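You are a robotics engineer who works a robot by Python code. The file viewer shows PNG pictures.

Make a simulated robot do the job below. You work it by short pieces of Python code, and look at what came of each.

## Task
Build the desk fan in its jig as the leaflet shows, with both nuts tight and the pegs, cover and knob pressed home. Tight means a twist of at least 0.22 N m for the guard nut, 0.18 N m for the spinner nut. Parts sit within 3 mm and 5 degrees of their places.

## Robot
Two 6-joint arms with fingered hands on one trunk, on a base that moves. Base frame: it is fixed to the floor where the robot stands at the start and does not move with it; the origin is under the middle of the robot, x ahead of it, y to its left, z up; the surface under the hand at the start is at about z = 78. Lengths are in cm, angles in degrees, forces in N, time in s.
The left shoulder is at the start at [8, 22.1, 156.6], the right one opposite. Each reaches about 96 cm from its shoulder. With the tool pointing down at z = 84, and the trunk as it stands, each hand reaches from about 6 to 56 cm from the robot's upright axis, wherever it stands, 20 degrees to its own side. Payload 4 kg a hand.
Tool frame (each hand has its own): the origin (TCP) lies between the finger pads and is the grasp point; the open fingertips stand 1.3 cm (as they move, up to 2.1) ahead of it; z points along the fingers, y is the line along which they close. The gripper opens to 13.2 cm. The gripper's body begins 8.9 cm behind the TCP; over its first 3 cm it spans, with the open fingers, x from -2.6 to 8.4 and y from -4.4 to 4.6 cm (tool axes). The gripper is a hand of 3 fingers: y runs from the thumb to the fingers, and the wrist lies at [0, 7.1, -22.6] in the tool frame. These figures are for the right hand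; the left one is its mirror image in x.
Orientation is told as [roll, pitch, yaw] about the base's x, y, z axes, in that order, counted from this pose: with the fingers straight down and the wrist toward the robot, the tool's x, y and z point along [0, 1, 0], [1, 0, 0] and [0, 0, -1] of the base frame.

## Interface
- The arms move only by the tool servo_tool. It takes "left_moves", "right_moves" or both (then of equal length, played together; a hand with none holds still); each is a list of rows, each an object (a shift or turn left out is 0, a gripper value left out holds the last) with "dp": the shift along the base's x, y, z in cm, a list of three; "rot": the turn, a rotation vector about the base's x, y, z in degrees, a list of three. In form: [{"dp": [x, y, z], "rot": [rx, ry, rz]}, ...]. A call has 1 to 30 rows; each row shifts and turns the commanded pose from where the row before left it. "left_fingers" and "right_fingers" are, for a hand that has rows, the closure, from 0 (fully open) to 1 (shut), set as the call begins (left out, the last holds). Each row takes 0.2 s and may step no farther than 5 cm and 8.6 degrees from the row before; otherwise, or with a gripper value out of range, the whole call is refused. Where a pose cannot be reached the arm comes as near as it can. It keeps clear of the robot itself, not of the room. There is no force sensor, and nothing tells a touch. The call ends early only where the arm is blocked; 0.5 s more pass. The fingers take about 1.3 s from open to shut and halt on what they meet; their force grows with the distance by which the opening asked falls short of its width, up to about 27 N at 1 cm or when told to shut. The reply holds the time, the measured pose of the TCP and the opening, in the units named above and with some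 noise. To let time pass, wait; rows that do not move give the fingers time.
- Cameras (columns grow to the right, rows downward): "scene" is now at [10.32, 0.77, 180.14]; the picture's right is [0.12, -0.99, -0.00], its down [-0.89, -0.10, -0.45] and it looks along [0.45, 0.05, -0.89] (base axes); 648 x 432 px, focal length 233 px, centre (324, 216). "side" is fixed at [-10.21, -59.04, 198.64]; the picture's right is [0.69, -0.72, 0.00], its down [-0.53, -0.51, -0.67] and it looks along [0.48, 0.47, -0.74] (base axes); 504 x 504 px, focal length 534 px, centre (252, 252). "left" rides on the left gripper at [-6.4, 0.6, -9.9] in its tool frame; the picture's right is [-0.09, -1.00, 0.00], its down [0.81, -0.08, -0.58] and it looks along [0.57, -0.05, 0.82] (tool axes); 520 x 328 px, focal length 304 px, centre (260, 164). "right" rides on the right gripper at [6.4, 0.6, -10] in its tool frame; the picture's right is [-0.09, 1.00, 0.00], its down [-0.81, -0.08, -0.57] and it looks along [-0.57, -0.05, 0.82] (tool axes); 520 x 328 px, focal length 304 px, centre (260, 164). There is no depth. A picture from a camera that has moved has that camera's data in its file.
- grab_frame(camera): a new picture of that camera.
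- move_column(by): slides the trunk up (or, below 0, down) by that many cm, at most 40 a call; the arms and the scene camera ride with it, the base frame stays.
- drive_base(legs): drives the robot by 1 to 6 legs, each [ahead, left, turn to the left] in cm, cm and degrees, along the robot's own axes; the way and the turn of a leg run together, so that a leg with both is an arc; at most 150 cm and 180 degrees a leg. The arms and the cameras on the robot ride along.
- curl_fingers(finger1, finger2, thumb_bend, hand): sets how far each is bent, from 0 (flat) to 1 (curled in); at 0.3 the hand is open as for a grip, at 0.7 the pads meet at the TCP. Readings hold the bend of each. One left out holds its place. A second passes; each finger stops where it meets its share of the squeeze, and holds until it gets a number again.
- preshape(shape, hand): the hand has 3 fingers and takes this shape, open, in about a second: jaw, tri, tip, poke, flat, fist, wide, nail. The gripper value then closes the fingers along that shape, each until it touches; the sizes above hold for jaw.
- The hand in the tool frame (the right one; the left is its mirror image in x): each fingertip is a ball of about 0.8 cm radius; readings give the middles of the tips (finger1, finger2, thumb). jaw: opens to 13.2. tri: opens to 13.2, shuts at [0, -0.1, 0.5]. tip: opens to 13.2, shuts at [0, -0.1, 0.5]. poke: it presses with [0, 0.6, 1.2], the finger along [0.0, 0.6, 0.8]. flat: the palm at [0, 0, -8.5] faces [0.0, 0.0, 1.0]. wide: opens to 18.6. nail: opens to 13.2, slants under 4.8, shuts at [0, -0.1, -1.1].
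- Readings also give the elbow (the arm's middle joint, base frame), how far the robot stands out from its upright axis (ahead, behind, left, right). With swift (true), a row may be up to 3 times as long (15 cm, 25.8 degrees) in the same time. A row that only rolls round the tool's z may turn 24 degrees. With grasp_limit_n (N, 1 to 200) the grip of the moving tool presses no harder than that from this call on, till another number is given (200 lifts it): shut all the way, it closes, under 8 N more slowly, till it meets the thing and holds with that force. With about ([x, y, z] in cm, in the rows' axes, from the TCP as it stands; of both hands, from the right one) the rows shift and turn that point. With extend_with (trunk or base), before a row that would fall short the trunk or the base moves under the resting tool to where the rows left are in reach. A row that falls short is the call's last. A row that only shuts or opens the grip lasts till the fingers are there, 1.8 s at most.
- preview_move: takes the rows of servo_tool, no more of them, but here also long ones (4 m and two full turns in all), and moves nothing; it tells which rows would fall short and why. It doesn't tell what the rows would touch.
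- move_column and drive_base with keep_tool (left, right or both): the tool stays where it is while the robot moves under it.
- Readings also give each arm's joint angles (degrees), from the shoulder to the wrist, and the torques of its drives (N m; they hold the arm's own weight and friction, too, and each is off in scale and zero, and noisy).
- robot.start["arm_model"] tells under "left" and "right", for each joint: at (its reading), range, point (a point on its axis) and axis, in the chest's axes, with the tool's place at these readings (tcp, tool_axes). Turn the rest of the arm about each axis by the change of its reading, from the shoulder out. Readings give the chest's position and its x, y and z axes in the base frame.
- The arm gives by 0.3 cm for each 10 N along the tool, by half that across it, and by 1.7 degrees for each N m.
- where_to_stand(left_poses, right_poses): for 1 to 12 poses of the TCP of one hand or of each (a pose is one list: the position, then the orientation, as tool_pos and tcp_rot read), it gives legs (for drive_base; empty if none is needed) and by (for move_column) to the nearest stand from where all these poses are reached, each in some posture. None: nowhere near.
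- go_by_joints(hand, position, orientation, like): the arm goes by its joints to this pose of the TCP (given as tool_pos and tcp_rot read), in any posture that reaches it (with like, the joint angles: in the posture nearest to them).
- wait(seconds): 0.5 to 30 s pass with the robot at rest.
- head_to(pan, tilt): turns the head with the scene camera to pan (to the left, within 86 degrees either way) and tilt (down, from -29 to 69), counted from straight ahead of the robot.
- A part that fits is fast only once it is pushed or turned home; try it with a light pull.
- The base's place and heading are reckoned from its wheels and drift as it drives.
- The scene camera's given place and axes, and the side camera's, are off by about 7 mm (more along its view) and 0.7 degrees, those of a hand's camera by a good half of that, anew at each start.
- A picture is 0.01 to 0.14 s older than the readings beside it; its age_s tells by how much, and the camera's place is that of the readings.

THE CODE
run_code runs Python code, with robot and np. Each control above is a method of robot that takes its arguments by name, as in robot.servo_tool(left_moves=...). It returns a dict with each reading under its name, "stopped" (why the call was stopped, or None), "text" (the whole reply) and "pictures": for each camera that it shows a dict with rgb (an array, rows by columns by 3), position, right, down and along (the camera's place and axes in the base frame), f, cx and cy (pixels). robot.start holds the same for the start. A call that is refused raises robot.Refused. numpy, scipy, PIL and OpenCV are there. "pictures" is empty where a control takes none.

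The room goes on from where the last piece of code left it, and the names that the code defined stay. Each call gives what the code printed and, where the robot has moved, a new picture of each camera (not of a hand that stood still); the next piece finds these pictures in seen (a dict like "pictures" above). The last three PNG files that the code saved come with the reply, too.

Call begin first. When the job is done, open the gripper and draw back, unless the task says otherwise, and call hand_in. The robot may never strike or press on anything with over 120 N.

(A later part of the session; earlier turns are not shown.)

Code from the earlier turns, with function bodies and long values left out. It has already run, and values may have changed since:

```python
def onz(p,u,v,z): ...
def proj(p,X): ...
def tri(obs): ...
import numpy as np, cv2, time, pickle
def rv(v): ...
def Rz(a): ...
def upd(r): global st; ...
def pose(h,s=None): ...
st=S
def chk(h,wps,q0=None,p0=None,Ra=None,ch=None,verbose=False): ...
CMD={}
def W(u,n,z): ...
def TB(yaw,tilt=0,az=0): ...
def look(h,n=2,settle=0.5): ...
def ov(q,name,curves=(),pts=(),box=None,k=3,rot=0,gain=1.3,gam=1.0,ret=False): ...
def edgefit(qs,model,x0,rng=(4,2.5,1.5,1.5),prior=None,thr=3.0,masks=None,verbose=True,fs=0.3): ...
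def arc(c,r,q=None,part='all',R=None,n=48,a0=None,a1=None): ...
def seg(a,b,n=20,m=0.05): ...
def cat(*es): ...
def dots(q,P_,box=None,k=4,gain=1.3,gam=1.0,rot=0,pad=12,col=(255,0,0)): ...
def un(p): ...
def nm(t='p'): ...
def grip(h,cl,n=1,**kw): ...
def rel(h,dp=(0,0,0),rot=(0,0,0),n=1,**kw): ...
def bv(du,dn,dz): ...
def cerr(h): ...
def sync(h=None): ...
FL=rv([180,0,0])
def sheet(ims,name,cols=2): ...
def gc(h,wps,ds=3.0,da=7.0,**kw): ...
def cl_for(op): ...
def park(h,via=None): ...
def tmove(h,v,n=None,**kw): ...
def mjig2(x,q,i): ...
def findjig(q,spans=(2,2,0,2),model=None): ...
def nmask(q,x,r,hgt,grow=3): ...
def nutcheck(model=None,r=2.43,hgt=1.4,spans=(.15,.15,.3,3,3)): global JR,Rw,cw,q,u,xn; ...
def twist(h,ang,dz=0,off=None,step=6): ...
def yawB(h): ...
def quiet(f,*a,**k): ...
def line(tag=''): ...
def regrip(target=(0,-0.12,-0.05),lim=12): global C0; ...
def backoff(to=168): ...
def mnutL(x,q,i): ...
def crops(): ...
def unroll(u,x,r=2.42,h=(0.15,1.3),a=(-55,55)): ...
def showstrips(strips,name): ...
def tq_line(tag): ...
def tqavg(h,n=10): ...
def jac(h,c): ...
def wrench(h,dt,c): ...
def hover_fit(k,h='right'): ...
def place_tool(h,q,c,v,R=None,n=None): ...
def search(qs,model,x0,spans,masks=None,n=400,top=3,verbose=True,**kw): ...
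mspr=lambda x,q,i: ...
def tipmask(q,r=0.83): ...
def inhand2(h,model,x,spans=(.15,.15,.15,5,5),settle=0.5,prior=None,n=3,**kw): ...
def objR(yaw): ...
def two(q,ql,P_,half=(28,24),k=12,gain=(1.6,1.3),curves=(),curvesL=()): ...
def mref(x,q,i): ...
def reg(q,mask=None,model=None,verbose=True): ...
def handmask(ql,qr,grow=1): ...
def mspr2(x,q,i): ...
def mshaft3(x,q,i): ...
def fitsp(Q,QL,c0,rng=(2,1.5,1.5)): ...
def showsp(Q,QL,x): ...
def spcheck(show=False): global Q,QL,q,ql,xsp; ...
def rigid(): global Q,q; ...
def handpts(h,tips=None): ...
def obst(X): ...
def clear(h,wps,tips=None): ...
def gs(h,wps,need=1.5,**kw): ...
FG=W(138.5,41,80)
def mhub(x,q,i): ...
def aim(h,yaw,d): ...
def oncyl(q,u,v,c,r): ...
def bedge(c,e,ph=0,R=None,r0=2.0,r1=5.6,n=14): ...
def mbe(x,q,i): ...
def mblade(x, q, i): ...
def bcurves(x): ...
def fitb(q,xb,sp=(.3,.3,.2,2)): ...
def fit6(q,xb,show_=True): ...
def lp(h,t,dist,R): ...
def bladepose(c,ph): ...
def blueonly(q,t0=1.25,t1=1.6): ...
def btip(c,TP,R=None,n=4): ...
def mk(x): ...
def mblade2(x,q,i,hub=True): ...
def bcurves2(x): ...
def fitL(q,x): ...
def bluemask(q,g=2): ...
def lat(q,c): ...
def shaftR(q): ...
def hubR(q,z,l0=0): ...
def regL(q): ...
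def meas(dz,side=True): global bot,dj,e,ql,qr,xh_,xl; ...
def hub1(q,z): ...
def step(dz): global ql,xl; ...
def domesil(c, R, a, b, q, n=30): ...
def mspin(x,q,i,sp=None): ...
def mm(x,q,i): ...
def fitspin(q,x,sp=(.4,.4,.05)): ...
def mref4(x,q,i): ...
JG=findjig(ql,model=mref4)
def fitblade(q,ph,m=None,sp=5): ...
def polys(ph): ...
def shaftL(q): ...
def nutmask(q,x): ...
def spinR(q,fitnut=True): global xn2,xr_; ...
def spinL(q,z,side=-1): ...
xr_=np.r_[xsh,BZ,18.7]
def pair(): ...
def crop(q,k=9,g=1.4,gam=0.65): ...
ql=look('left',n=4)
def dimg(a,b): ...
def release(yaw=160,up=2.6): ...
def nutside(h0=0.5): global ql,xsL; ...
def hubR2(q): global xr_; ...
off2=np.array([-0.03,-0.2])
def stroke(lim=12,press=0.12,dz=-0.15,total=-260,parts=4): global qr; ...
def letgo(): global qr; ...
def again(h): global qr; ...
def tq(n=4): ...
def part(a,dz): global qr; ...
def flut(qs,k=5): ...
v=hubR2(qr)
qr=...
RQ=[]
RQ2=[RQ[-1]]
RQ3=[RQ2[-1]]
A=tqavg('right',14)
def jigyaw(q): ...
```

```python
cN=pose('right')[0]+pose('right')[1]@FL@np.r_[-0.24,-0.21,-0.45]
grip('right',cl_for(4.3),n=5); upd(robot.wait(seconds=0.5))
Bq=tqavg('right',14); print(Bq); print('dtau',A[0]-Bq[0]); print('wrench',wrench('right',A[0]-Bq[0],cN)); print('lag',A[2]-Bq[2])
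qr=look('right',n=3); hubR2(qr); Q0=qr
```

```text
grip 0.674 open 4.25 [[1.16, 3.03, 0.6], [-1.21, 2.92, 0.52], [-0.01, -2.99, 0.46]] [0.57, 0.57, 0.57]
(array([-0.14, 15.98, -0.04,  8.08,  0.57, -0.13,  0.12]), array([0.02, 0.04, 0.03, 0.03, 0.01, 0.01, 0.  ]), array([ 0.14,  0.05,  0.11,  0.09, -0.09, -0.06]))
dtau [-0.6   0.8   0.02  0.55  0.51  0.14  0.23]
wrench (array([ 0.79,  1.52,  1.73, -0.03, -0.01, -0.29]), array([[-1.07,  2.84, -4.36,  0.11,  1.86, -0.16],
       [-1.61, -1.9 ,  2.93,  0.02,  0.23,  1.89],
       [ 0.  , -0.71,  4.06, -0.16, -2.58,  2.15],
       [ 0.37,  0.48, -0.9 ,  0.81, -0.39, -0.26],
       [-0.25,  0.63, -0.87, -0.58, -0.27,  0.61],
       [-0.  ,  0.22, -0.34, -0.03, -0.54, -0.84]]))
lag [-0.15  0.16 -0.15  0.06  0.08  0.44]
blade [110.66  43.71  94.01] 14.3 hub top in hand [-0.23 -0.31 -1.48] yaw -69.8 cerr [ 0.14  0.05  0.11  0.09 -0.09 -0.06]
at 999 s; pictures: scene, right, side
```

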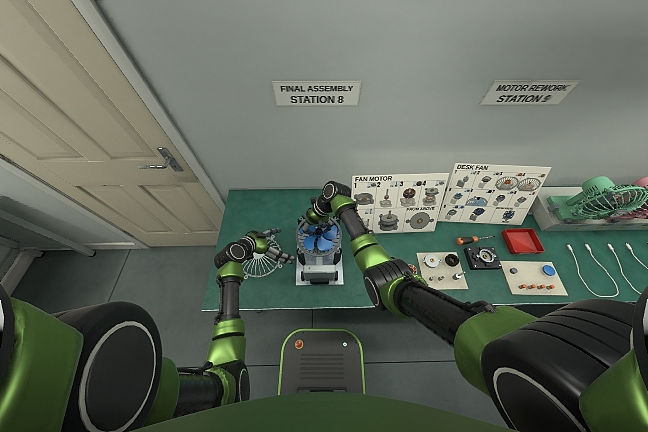

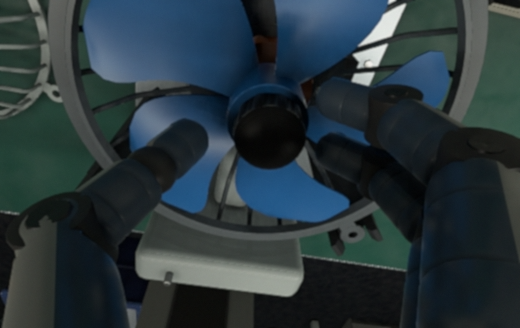

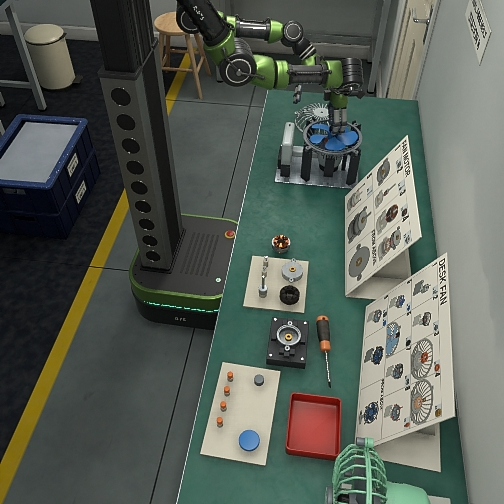

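```python
sync('right')
place_tool('right',qr,xr_[:3],[*off2,-2.2],TB(yawB('right')),n=2)
twist('right',45,off=off2,step=10)
qr=look('right',n=2); hubR2(qr)
place_tool('right',qr,xr_[:3],[*off2,-1.6],TB(yawB('right')),n=2)
qr=look('right',n=2); v=hubR2(qr)
if np.hypot(*(v[:2]-off2))>0.1:
    tmove('right',[*(0.8*(v[:2]-off2)),0]); qr=look('right',n=2); hubR2(qr)
grip('right',1.0,n=6,grasp_limit_n=21)
qr=look('right',n=2); hubR2(qr); RQ4=[(0,0,qr)]
for i in range(3):
    r=part(-11,-0.003); RQ4.append((yawB('right'),r,qr))
    if abs(cerr('right')[5])>1.2: print('resists'); break
sheet(flut([r[2] for r in RQ4],k=5),nm(),4)
A=tqavg('right',14); cN=pose('right')[0]+pose('right')[1]@FL@np.r_[hubR2(qr)[:2],-0.45]
grip('right',cl_for(4.3),n=5); upd(robot.wait(seconds=0.5))
Bq=tqavg('right',14); print('wrench',wrench('right',A[0]-Bq[0],cN)[0]); print('lag',A[2]-Bq[2])
qr=look('right',n=3); hubR2(qr)
```

```text
blade [110.64  43.73  94.04] 14.4 hub top in hand [ 0.07 -0.3  -2.24] yaw -24.7 cerr [-0.2   0.01  0.06  0.49 -0.04  0.07]
blade [110.61  43.69  93.96] 14.3 hub top in hand [-0.03 -0.18 -1.6 ] yaw -24.9 cerr [-0.21 -0.05 -0.08  0.33  0.06 -0.19]
grip 1.0 open 2.27 [[1.25, 1.82, 0.46], [-1.21, 1.87, 0.47], [-0.08, -1.87, 0.35]] [0.64, 0.64, 0.63]
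blade [110.63  43.77  94.03] 14.3 hub top in hand [-0.02 -0.19 -1.48] yaw -24.9 cerr [-0.16  0.03 -0.11  0.33  0.06 -0.19]
blade [110.59  43.72  93.98] 13.4 hub top in hand [-0.07 -0.16 -1.53] yaw -35.0 cerr [-0.18  0.06 -0.08 -0.05  0.11  0.71]
    tq [ 1.09 19.09  0.12  8.51  0.39 -0.42  0.47]
blade [110.6  43.7  94. ] 13.2 hub top in hand [-0.09 -0.18 -1.52] yaw -46.0 cerr [-0.19 -0.05 -0.11 -0.06 -0.19  0.71]
    tq [-0.55 19.19  0.03  8.94  1.22 -0.12  0.34]
blade [110.51  43.73  93.94] 13.4 hub top in hand [-0.35 -0.22 -1.56] yaw -57.5 cerr [ 0.01  0.14 -0.02  0.05  0.11  0.21]
    tq [-0.62 15.73  0.05  7.72  0.92 -0.97  0.59]
blade [110.51  43.73  93.94] 13.4 hub top in hand [-0.35 -0.22 -1.56] yaw -57.5 cerr [-0.01  0.14 -0.01  0.05  0.11  0.21]
grip 0.674 open 4.22 [[1.25, 2.96, 0.52], [-1.25, 2.82, 0.52], [0.02, -3.14, 0.41]] [0.57, 0.57, 0.57]
wrench [-2.97  3.12  3.03 -0.08 -0.09 -0.22]
lag [ 0.04  0.09 -0.01 -0.15 -0.06  0.2 ]
blade [110.56  43.73  94.05] 13.7 hub top in hand [-0.16 -0.29 -1.53] yaw -57.7 cerr [-0.04  0.06  0.    0.19  0.14  0.01]
at 1034 s; pictures: scene, right, side, p115.png
```

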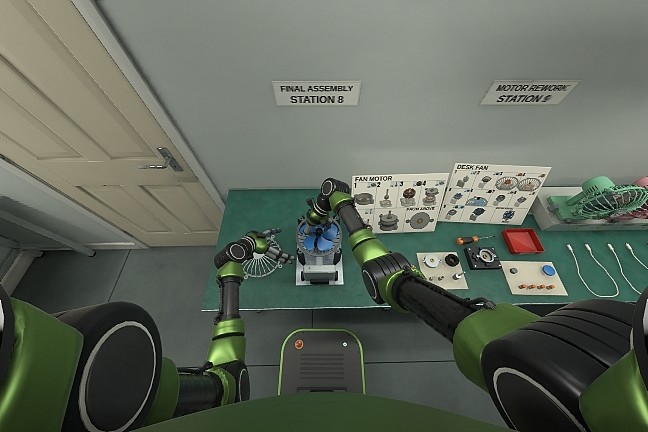

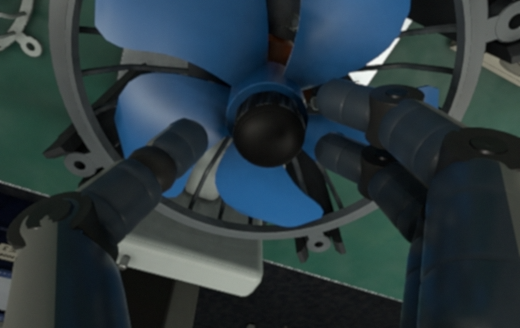

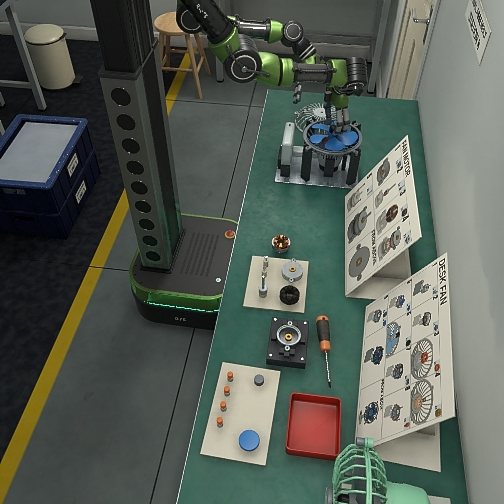

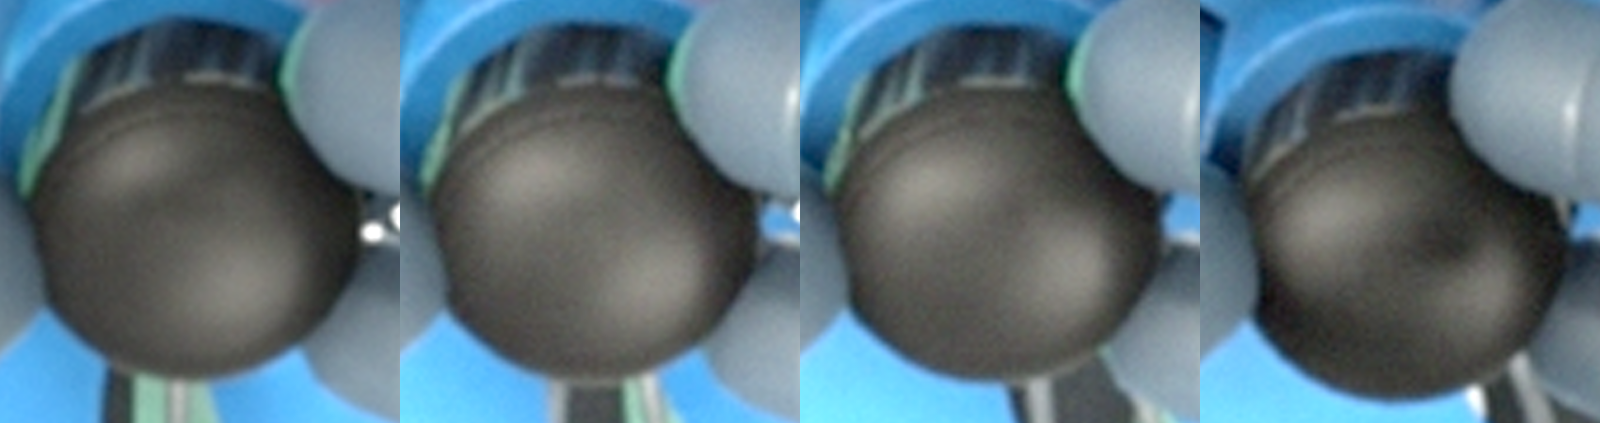

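```python
sync('right'); rel('right',[0,0,1.0],n=2)
twist('right',110-yawB('right'),off=off2,step=10)
rel('right',[0,0,8],n=3); grip('right',0.0,n=3)
xN,mN=nutside(0.0); c1=crop(ql,k=11)
park('right')
TOPR,TOPZ=1.6,95.7
print(un(FG))
gq=[]
for yaw,d,dist in [(-115,bv(0,0.55,-1),34),(-150,bv(-0.6,0.45,-1),32),(-85,bv(0.25,1,-0.6),32)]:
    R=aim('left',yaw,d); p=lp('left',FG+[0,0,1],dist,R)
    wp=[(p,R)] if gq else [(CMD['left'][0]+bv(3,-2,7),CMD['left'][1]),(p,R)]
    print(un(p),chk('left',wp),clear('left',wp))
    try: gs('left',wp,need=1.5); gq.append(look('left',n=3))
    except Exception as ex: print(ex)
sheet([c1]+[ov(q_,'',[],k=1.5,ret=True) for q_ in gq],nm(),2)
```

```text
grip 0.0 open 13.12 [[1.17, 7.39, 0.47], [-1.19, 7.41, 0.55], [0.0, -7.48, 0.41]] [0.3, 0.3, 0.29]
n [44] mad 0.28 hub [ 0.06 93.92] nut [ 0.02 93.93 -3.11] gap 0.006
[138.5  41.   80. ]
[138.65  29.98 100.28] (np.float64(0.0), np.float64(7.6), array([  -5.,   -8.,    0.,  106.,  -48.,  -90., -111.])) 4.9
[148.48  33.58  96.93] (np.float64(0.27), np.float64(0.0), array([  25.,   -8.,    0.,  102.,   -4.,  -53., -172.])) 11.5
unreachable (np.float64(0.27), np.float64(0.0), array([  25.,   -8.,    0.,  102.,   -4.,  -53., -172.]))
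[134.27  23.86  90.83] (np.float64(0.0), np.float64(26.5), array([-19., -25.,   0., 101., -50., -83., -45.])) 8.2
at 1050 s; pictures: scene, right, left, side, p116.png
```

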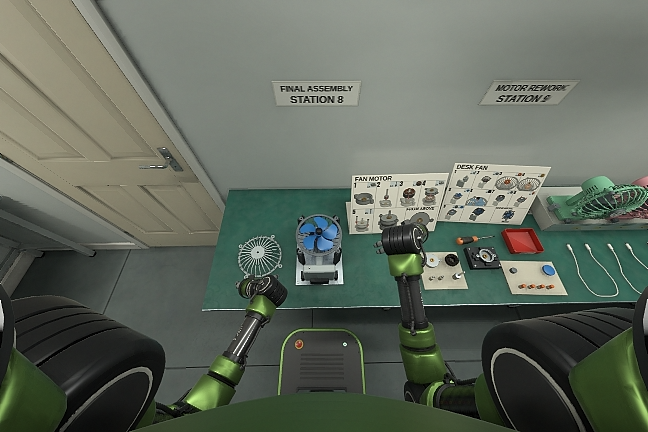

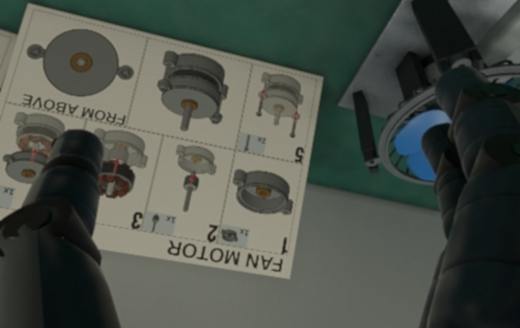

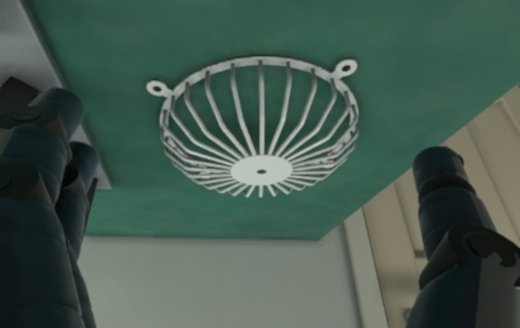

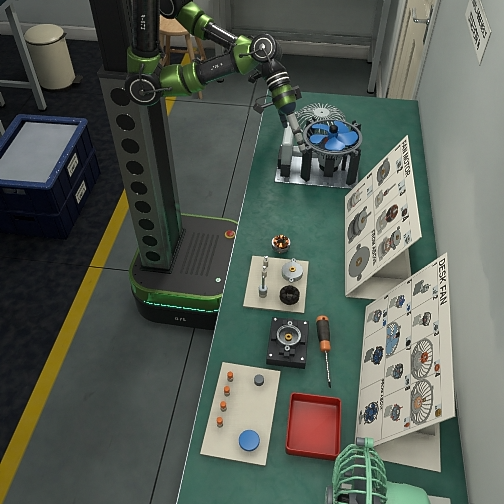

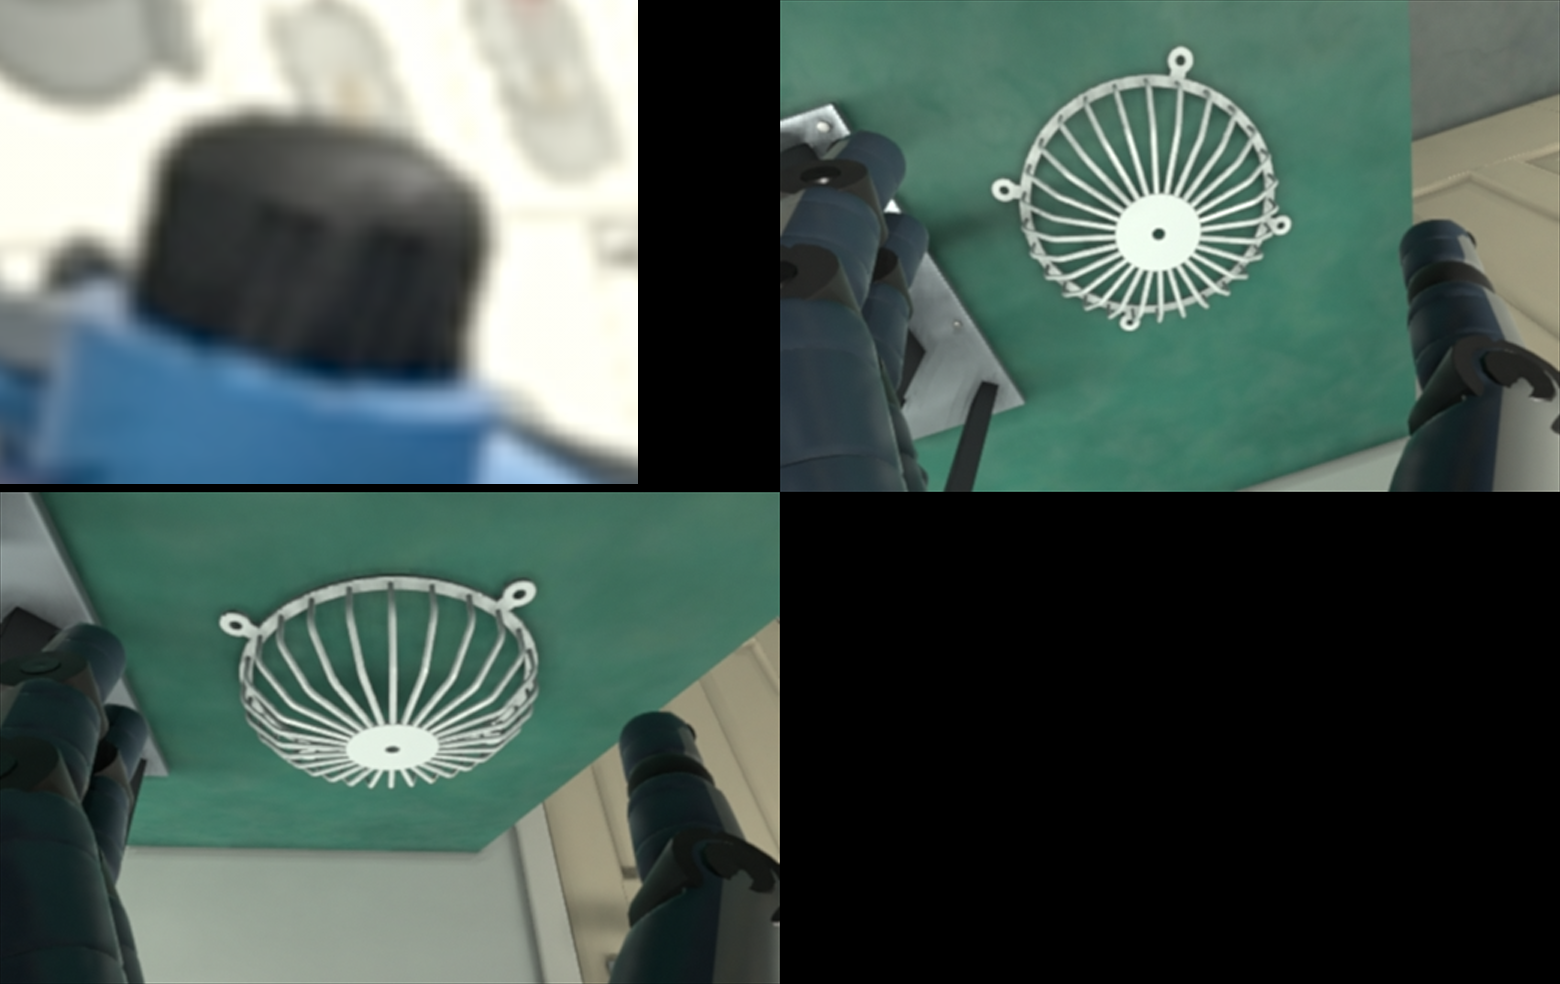

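```python
Xh,res=tri([(gq[0],(1158-780)/1.5-0.17,234/1.5-0.17),(gq[1],392/1.5-0.17,(749-492)/1.5-0.17)]); print(un(Xh),res)
L=[onz(gq[0],(x-780)/1.5-0.17,y/1.5-0.17,78.4) for x,y in [(1180,60),(1003,190),(1129,322),(1281,225)]]
C=np.mean(L,0); print(un(C),[np.round([np.hypot(*(l_-C)[:2]),np.degrees(np.arctan2(*(l_-C)[1::-1]))],1) for l_ in L])
R=aim('left',-95,bv(0.1,1,-0.3)); p=lp('left',np.r_[C[:2],80.8],27,R)
low=[un(p+R@np.array(t)) for t in [[1.2,7.4,1.3],[-1.2,7.4,1.3],[0,-7.5,1.3],[-8.4,0,-9]]]
print(un(p),chk('left',[(p,R)]),clear('left',[(p,R)]),low)
```

```text
[138.01  38.78  82.8 ] [[-0.1, 0.0], [0.1, -0.0]]
[138.02  38.74  78.4 ] [array([ 10.9, 100. ]), array([  11. , -169.7]), array([ 10.9, -80. ]), array([11. , 10.2])]
[136.62  24.12  84.77] (np.float64(0.0), np.float64(39.7), array([-15., -26.,   0.,  84., -69., -60., -23.])) 3.7 [array([129.33,  25.96,  83.66]), array([129.47,  24.07,  82.19]), array([144.2 ,  24.83,  84.61]), array([136.25,  11.96,  86.66])]
at 1050 s; pictures: none, as the robot has not moved
```

```python
gs('left',[(p,R)],need=2,ds=2,da=5); gq.append(look('left',n=5))
q=gq[-1]; c=proj(q,np.r_[C[:2],80.5]); ov(q,nm(),[],box=(c[0]-150,c[1]-70,c[0]+150,c[1]+60),k=5,gain=1.0,rot=2)
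q=gq[0]; c=proj(q,np.r_[C[:2],80.5]); ov(q,nm(),[],box=(c[0]-115,c[1]-120,c[0]+105,c[1]+90),k=5.5,gain=1.0,rot=2)
```

```text
at 1052 s; pictures: scene, left, side, p117.png, p118.png
```

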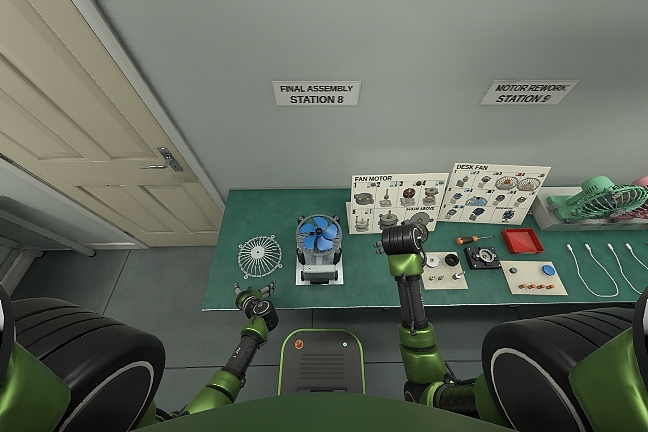

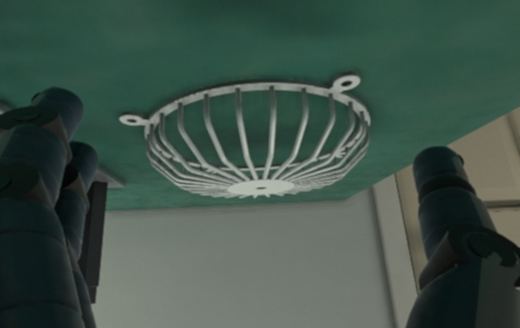

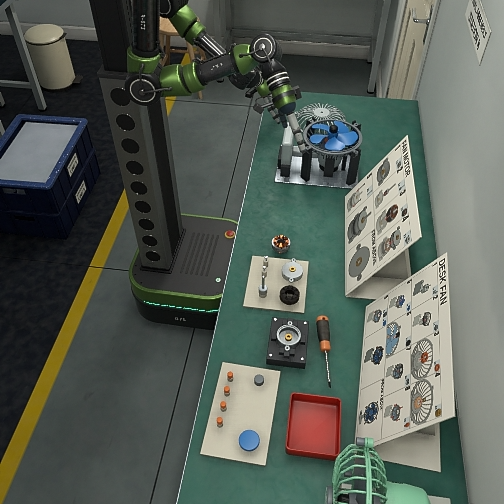

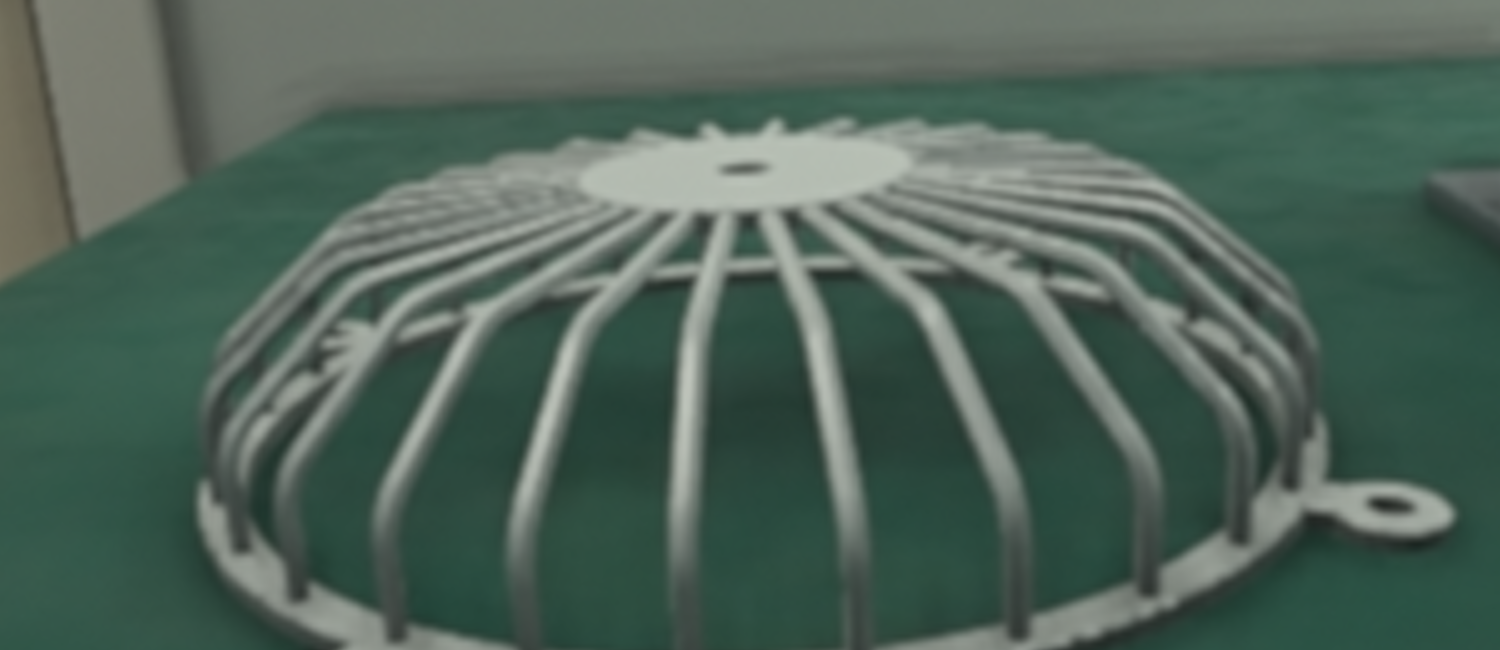

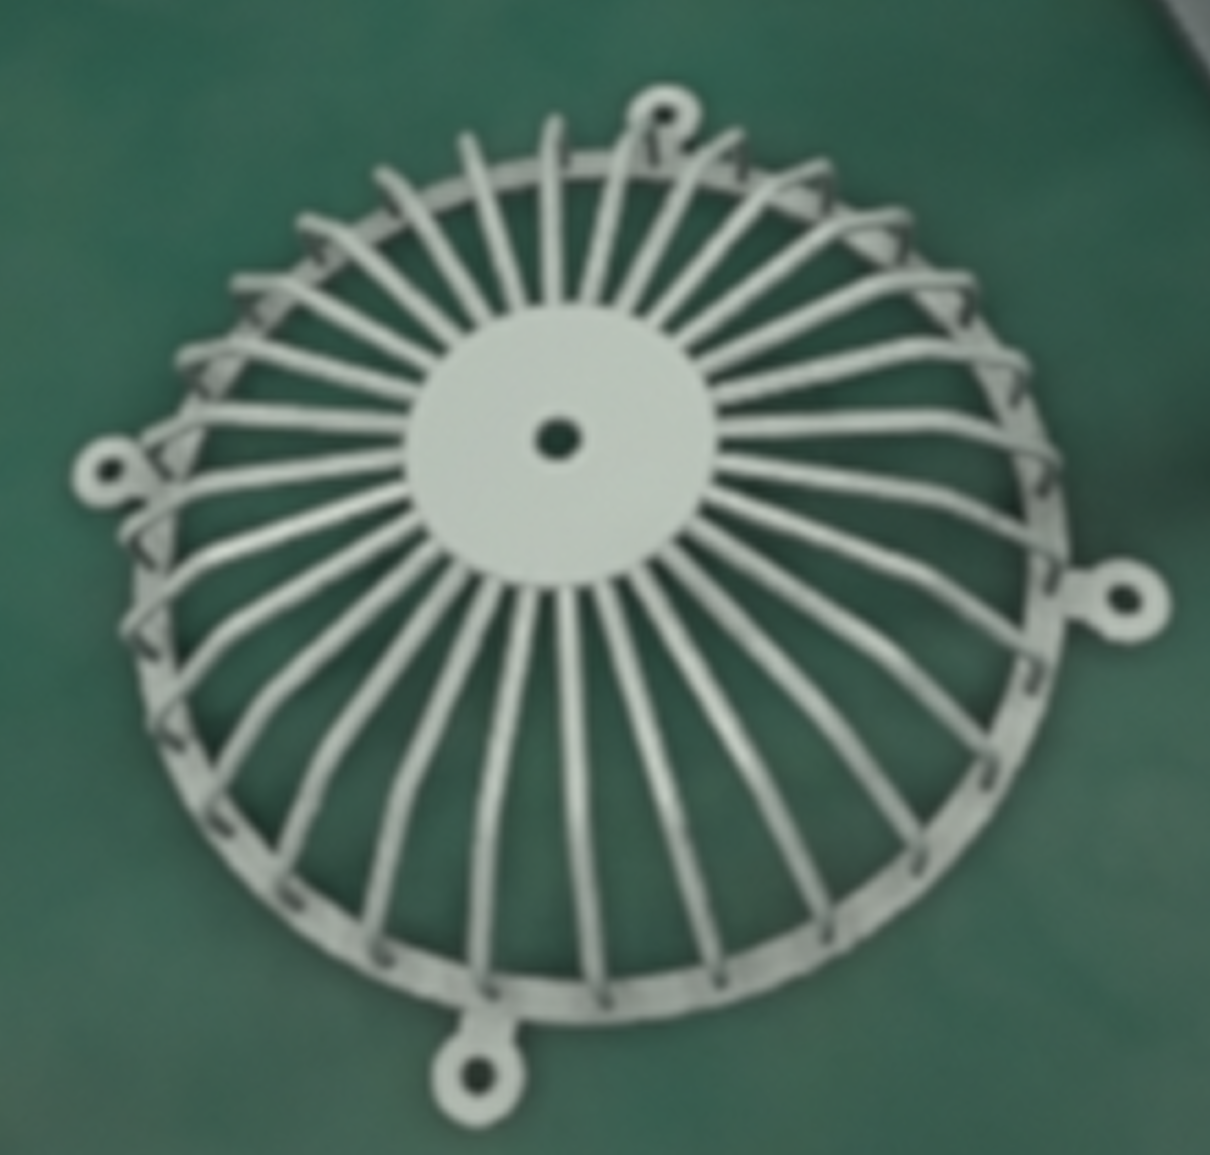

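```python
from scipy.ndimage import map_coordinates
q=gq[0]; th=np.radians(np.arange(0,360,0.25)); g=np.asarray(q['rgb']).astype(float)[...,0]
P_=np.c_[Xh[0]+3.9*np.cos(th),Xh[1]+3.9*np.sin(th),np.full(len(th),82.55)]; uv=proj(q,P_); s=map_coordinates(g,[uv[:,1],uv[:,0]],order=1)
F=np.fft.rfft(s-s.mean()); NW=int(np.argmax(abs(F))); ph=-np.degrees(np.angle(F[NW]))/NW; print(NW,ph,(ph-10.1)%(360/NW))
GP=dict(ro=9.88,ri=9.05,t=0.25,rh=3.0,H=4.7,rw=9.47,z1=1.9,r2=6.8,z2=3.9,z3=4.5,w=0.155,ph=(ph-10.1)%(360/NW),rl=10.95,lr=0.83,lh=0.3,hh=0.42)
def wirepts(G):
    return np.array([[G['rw'],G['t']],[G['rw'],G['z1']],[G['r2'],G['z2']],[G['rh'],G['z3']]])
def mfront(x,q,i,G=None,wires=True):
    G=GP if G is None else G
    R=rv([x[3],x[4],0])@Rz(x[5]); c=np.array(x[:3]); up=R[:,2]; cam=np.array(q['position'])   # c: centre of the underside; x[5]: azimuth of a lug
    es=[arc(c+up*G['H'],G['rh'],R=R,n=50),arc(c+up*G['H'],G['hh'],R=R,n=14),arc(c+up*G['t'],G['ri'],q,'near',R=R,n=110),arc(c+up*G['t'],G['ro'],q,'near',R=R,n=110)]
    for k in range(4):
        Ra=R@Rz(90*k); l_=c+Ra@[G['rl'],0,G['t']]
        es+=[arc(l_,G['lh'],R=Ra,n=10),arc(l_,G['lr'],R=Ra,n=14,a0=-120,a1=120)]
    if wires:
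        wp=wirepts(G)
        for k in range(NW):
            Ra=R@Rz(G['ph']+k*360/NW); P_=c+np.c_[wp[:,0],np.zeros(4),wp[:,1]]@Ra.T
            f=Ra[:,0]@(cam-P_[1])/np.linalg.norm(cam-P_[1])
            for j in range(3):
                if j==0 and f<0.25: continue
                if j==1 and (Ra@[0.6,0,0.8])@(cam-P_[1])/np.linalg.norm(cam-P_[1])<0.3: continue
                if j==2 and (Ra@[0.15,0,1])@(cam-P_[2])/np.linalg.norm(cam-P_[2])<0.3: continue
                n_=np.cross(P_[j+1]-P_[j],cam-P_[j]); n_*=G['w']/np.linalg.norm(n_)
                es+=[seg(P_[j]+s_*n_,P_[j+1]+s_*n_,n=3,m=0.25) for s_ in(1,-1)]
    return cat(*es)
def redonly(q):
    q2={k:v for k,v in q.items() if k in('position','right','down','along','f','cx','cy','tp','tR','tips')}
    q2['rgb']=np.repeat(np.asarray(q['rgb'])[...,:1],3,2); return q2
keys=['ro','ri','rh','H','rw','z1','r2','z2','z3','w','ph','lr','lh','hh']
def mk(x): 
    G=dict(GP); G.update(zip(keys,x[9:])); return G
def mall(x,q,i):
    return mfront(np.r_[np.r_[x[:2],78.1]+(x[3+3*(i-1):6+3*(i-1)] if i else 0),0,0,x[2]],q,i,mk(x))
x0=np.r_[C[:2],10.1,np.zeros(6),[GP[k] for k in keys]]
gr=[redonly(q_) for q_ in gq]
for rng in [(2.5,2),(2,1.5),(1.5,1.5)]:
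    # fix the point list (visibility) by refitting from the last result
    try: x0=edgefit(gr,mall,x0,rng=rng)
    except Exception as ex: print('err',ex); break
print(x0[:9],{k:round(float(v),2) for k,v in mk(x0).items()})
sheet([dots(gq[i],mall(x0,gq[i],i)[0],k=4,gain=1.0,rot=2) for i in (0,2)],nm(),2)
```

```text
28 -2.743697923816344 0.01344493332651453
err operands could not be broadcast together with shapes (540,2) (534,2) 
[134.17  50.49  10.1    0.     0.     0.     0.     0.     0.  ] {'ro': 9.88, 'ri': 9.05, 't': 0.25, 'rh': 3.0, 'H': 4.7, 'rw': 9.47, 'z1': 1.9, 'r2': 6.8, 'z2': 3.9, 'z3': 4.5, 'w': 0.15, 'ph': 0.01, 'rl': 10.95, 'lr': 0.83, 'lh': 0.3, 'hh': 0.42}
at 1052 s; pictures: p119.png
```

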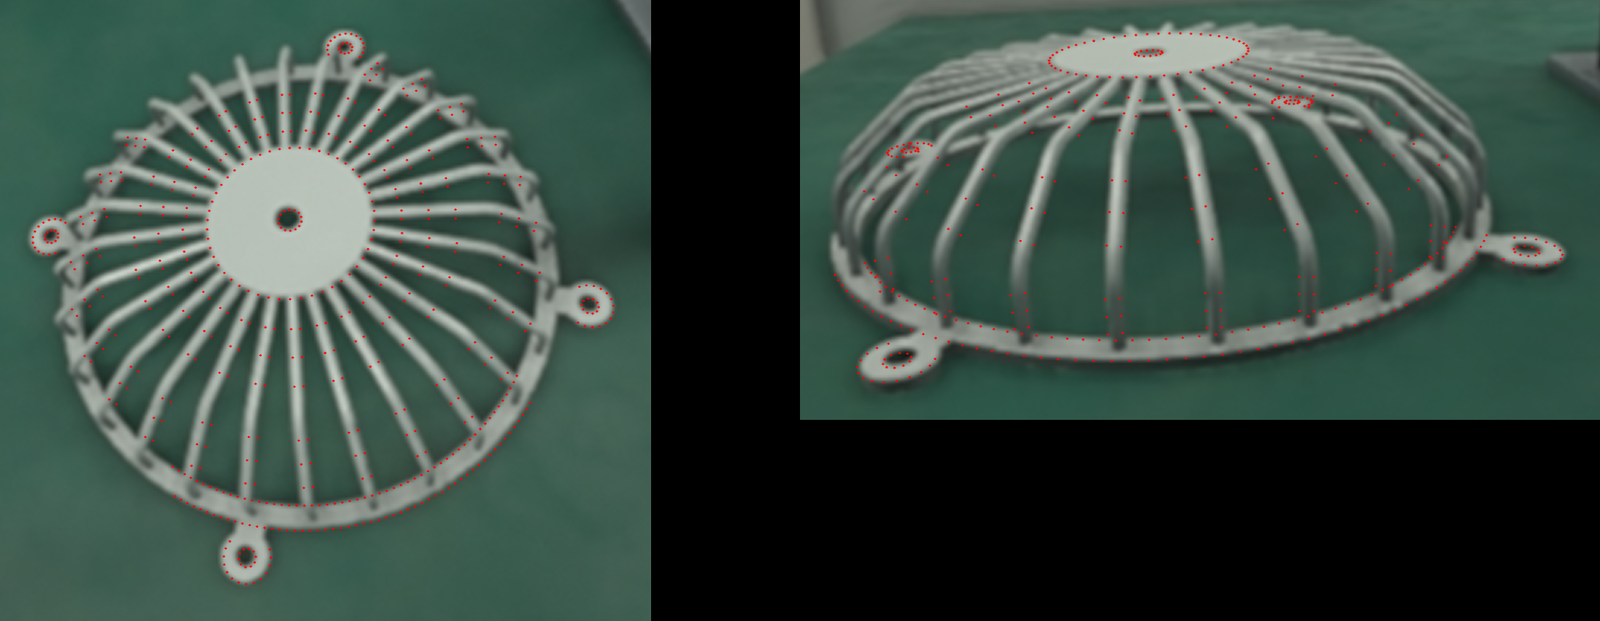

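```python
def mfront(x,q,i,G=None,wires=True,ref=None):
    G=GP if G is None else G
    R=rv([x[3],x[4],0])@Rz(x[5]); c=np.array(x[:3]); up=R[:,2]; cam=np.array(q['position'])   # c: centre of the underside; x[5]: azimuth of a lug
    es=[arc(c+up*G['H'],G['rh'],R=R,n=50),arc(c+up*G['H'],G['hh'],R=R,n=14),arc(c+up*G['t'],G['ri'],q,'near',R=R,n=110),arc(c+up*G['t'],G['ro'],q,'near',R=R,n=110)]
    for k in range(4):
        Ra=R@Rz(90*k); l_=c+Ra@[G['rl'],0,G['t']]
        es+=[arc(l_,G['lh'],R=Ra,n=10),arc(l_,G['lr'],R=Ra,n=14,a0=-120,a1=120)]
    if wires:
        wp=wirepts(G); R0=rv([ref[3],ref[4],0])@Rz(ref[5])
        for k in range(NW):
            Ra=R@Rz(k*360/NW); P_=c+np.c_[wp[:,0],np.zeros(4),wp[:,1]]@Ra.T
            Rb=R0@Rz(k*360/NW); v=cam-ref[:3]-Rb@[8,0,3]; v=Rb.T@v/np.linalg.norm(v)
            for j in range(3):
                if v@[[1,0,0],[0.65,0,0.76],[0.1,0,1]][j]<0.3: continue
                n_=np.cross(P_[j+1]-P_[j],cam-P_[j]); n_*=G['w']/np.linalg.norm(n_)
                es+=[seg(P_[j]+s_*n_,P_[j+1]+s_*n_,n=3,m=0.25) for s_ in(1,-1)]
    return cat(*es)
GP.update(z2=4.3,z3=4.55,r2=6.9,z1=2.0)
keys=['ro','ri','rh','H','rw','z1','r2','z2','z3','w','lr','lh','hh']
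REF=np.r_[C[:2],78.1,0,0,10.1]
def mall(x,q,i):
    return mfront(np.r_[np.r_[x[:2],78.1]+(x[3+3*(i-1):6+3*(i-1)] if i else 0),0,0,x[2]],q,i,mk(x),ref=REF)
x0=np.r_[C[:2],10.1,np.zeros(6),[GP[k] for k in keys]]
x0=edgefit(gr,mall,x0,rng=(2.5,2,2,1.5,1.5))
print(x0[:9],{k:round(float(v),2) for k,v in mk(x0).items()})
sheet([dots(gq[i],mall(x0,gq[i],i)[0],k=4,gain=1.0,rot=2) for i in (0,2)],nm(),2)
```

```text
n [552, 534, 396] mad 0.19 [134.28  50.43  10.13  -0.06   0.04   0.07  -0.08  -0.06   0.  ] {'ro': 9.9, 'ri': 9.12, 't': 0.25, 'rh': 2.98, 'H': 4.7, 'rw': 9.49, 'z1': 2.15, 'r2': 7.19, 'z2': 4.13, 'z3': 4.53, 'w': 0.18, 'ph': 0.01, 'rl': 10.95, 'lr': 0.86, 'lh': 0.29, 'hh': 0.41}
at 1052 s; pictures: p120.png
```

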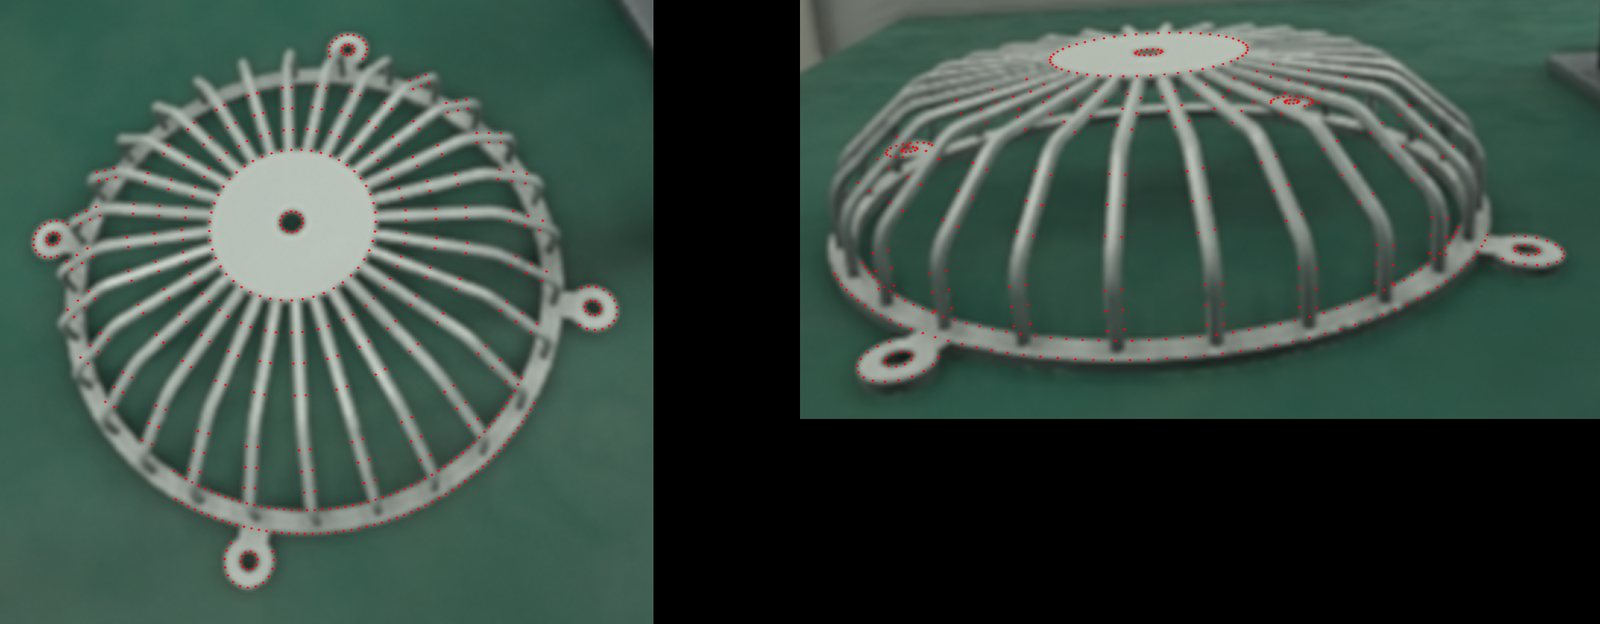

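```python
GP=mk(x0); GF=np.r_[x0[:2],78.1,0,0,x0[2]]; FG=np.r_[x0[:2],80]
RG=TB(-119.4); pG=GF[:3]-RG@FL@np.array([4.57,0,0])
gs('left',[(CMD['left'][0]+bv(0,3,8),CMD['left'][1]),(pG+[0,0,14],RG)],need=2)
upd(robot.preshape(shape='wide',hand='left')); upd(robot.wait(seconds=0.5))
def tipsT(h,n=4):
    A=[]
    for i in range(n):
        if i: upd(robot.wait(seconds=0.5))
        p,R=pose(h); A.append((np.array(st[h+'_fingertips'])-p)@R)
    return np.mean(A,0)
print(st['left_fingertips'],st['left_opening'],st['left_bend'])
for cl in (0,0.05,0.1,0.15,0.2,0):
    grip('left',cl,n=4)
q=look('left',n=2); print(q['tips'])
```

```text
[[-1.17, 10.24, -1.28], [1.21, 10.15, -1.34], [0.01, -10.3, -1.5]] 18.53 [0.02, 0.02, 0.18]
grip 0 open 18.53 [[-1.17, 10.24, -1.28], [1.21, 10.15, -1.34], [0.01, -10.3, -1.5]] [0.02, 0.02, 0.18]
grip 0.05 open 17.53 [[-1.13, 9.65, -0.83], [1.17, 9.61, -0.88], [0.01, -9.66, -0.99]] [0.08, 0.09, 0.31]
grip 0.1 open 16.63 [[-1.25, 9.17, -0.59], [1.17, 9.2, -0.65], [0.02, -9.27, -0.77]] [0.14, 0.13, 0.31]
grip 0.15 open 15.89 [[-1.18, 8.72, -0.29], [1.19, 8.64, -0.33], [-0.02, -8.8, -0.43]] [0.18, 0.18, 0.31]
grip 0.2 open 14.82 [[-1.21, 8.35, 0.02], [1.16, 8.14, 0.03], [-0.04, -8.35, -0.23]] [0.22, 0.23, 0.3]
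grip 0 open 18.57 [[-1.19, 10.02, -1.23], [1.21, 10.21, -1.28], [0.07, -10.3, -1.38]] [0.03, 0.02, 0.18]
[[ -1.19  10.02  -1.23]
 [  1.21  10.21  -1.28]
 [  0.07 -10.3   -1.38]]
at 1065 s; pictures: scene, left, side
```

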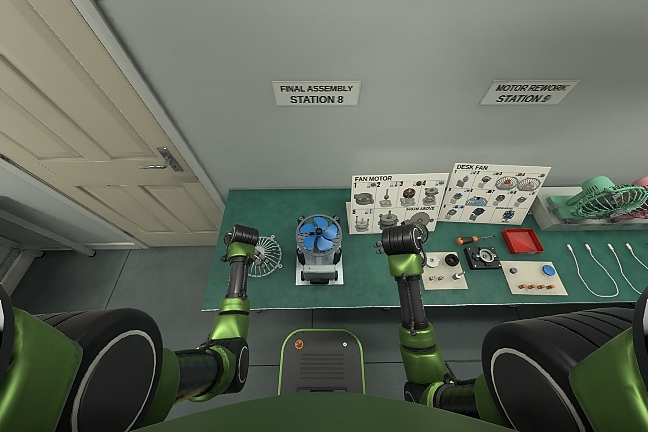

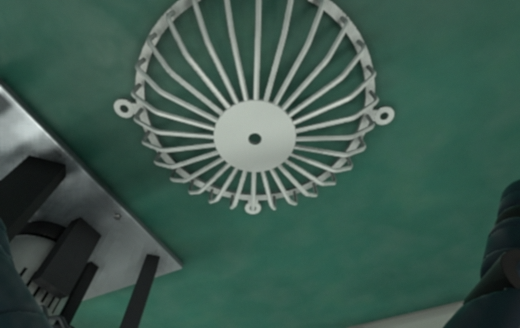

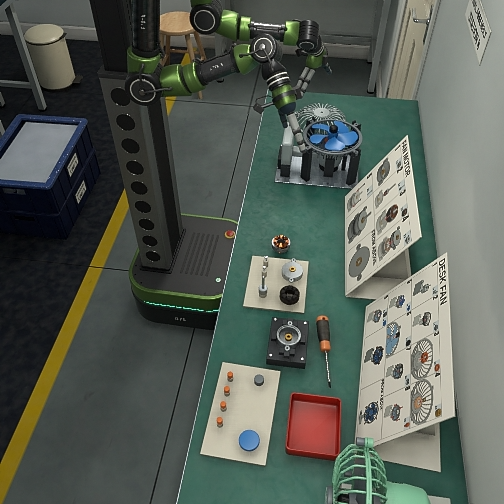

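```python
pL=W(132,47,99); RLw=TB(-90)
print(chk('left',[(pL,RLw)]))
R=aim('right',122,bv(1,0.75,-0.05)); p=lp('right',pL+[0,0,4],33,R); print(un(p),chk('right',[(p,R)]),clear('right',[(p,R)]))
gc('left',[(pL,RLw)]); gs('right',[(p,R)],need=2)
wq=[]
for cl in (0,0.075,0.18):
    grip('left',cl,n=4); q=look('right',n=4); wq.append((q,pose('left'),np.array(st['left_fingertips'])))
def planeview(q,P,x,K=28):
    ys=np.arange(-13,13,1/K); zs=np.arange(-12,2,1/K); Y,Z=np.meshgrid(ys,zs)
    X=P[0]+np.stack([np.full_like(Y,x),Y,Z],-1)@P[1].T; uv=proj(q,X).astype(np.float32)
    im=cv2.remap(np.asarray(q['rgb']),uv[...,0],uv[...,1],cv2.INTER_CUBIC); im=np.clip(255*(im/255.*1.6)**0.7,0,255).astype(np.uint8)
    for y in range(-12,13,2): cv2.line(im,(int((y+13)*K),0),(int((y+13)*K),im.shape[0]),(255,255,0),1); cv2.putText(im,str(y),(int((y+13)*K)+2,12),0,0.4,(255,0,0))
    for z in range(-10,2,2): cv2.line(im,(0,int((z+12)*K)),(im.shape[1],int((z+12)*K)),(255,255,0),1); cv2.putText(im,str(z),(2,int((z+12)*K)-2),0,0.4,(255,0,0))
    return im
ims=[]
for q,P,t in wq:
    for x in (0,-1.2):
        im=planeview(q,P,x)
        for t_ in t:
            if abs(t_[0]-x)<0.5: cv2.circle(im,(int((t_[1]+13)*28),int((t_[2]+12)*28)),22,(255,0,0),1)
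        ims.append(im)
sheet(ims,nm(),2)
```

```text
(np.float64(0.0), np.float64(19.3), array([ -7.,  20.,   0.,  72., -40., -96., -86.]))
[115.15  34.27 103.4 ] (np.float64(0.0), np.float64(19.5), array([-34., -15.,   0., 106., -27., -40., -74.])) 5.3
grip 0 open 18.57 [[-1.19, 10.02, -1.23], [1.21, 10.21, -1.28], [0.07, -10.3, -1.38]] [0.03, 0.02, 0.18]
grip 0.075 open 17.13 [[-1.16, 9.53, -0.82], [1.17, 9.4, -0.81], [0.0, -9.52, -0.85]] [0.1, 0.11, 0.31]
grip 0.18 open 15.47 [[-1.2, 8.24, 0.01], [1.23, 8.41, -0.09], [-0.02, -8.49, -0.21]] [0.22, 0.21, 0.31]
code171:11: RuntimeWarning: invalid value encountered in power
  im=cv2.remap(np.asarray(q['rgb']),uv[...,0],uv[...,1],cv2.INTER_CUBIC); im=np.clip(255*(im/255.*1.6)**0.7,0,255).astype(np.uint8)
code171:11: RuntimeWarning: invalid value encountered in cast
  im=cv2.remap(np.asarray(q['rgb']),uv[...,0],uv[...,1],cv2.INTER_CUBIC); im=np.clip(255*(im/255.*1.6)**0.7,0,255).astype(np.uint8)
at 1075 s; pictures: scene, right, left, side, p121.png
```

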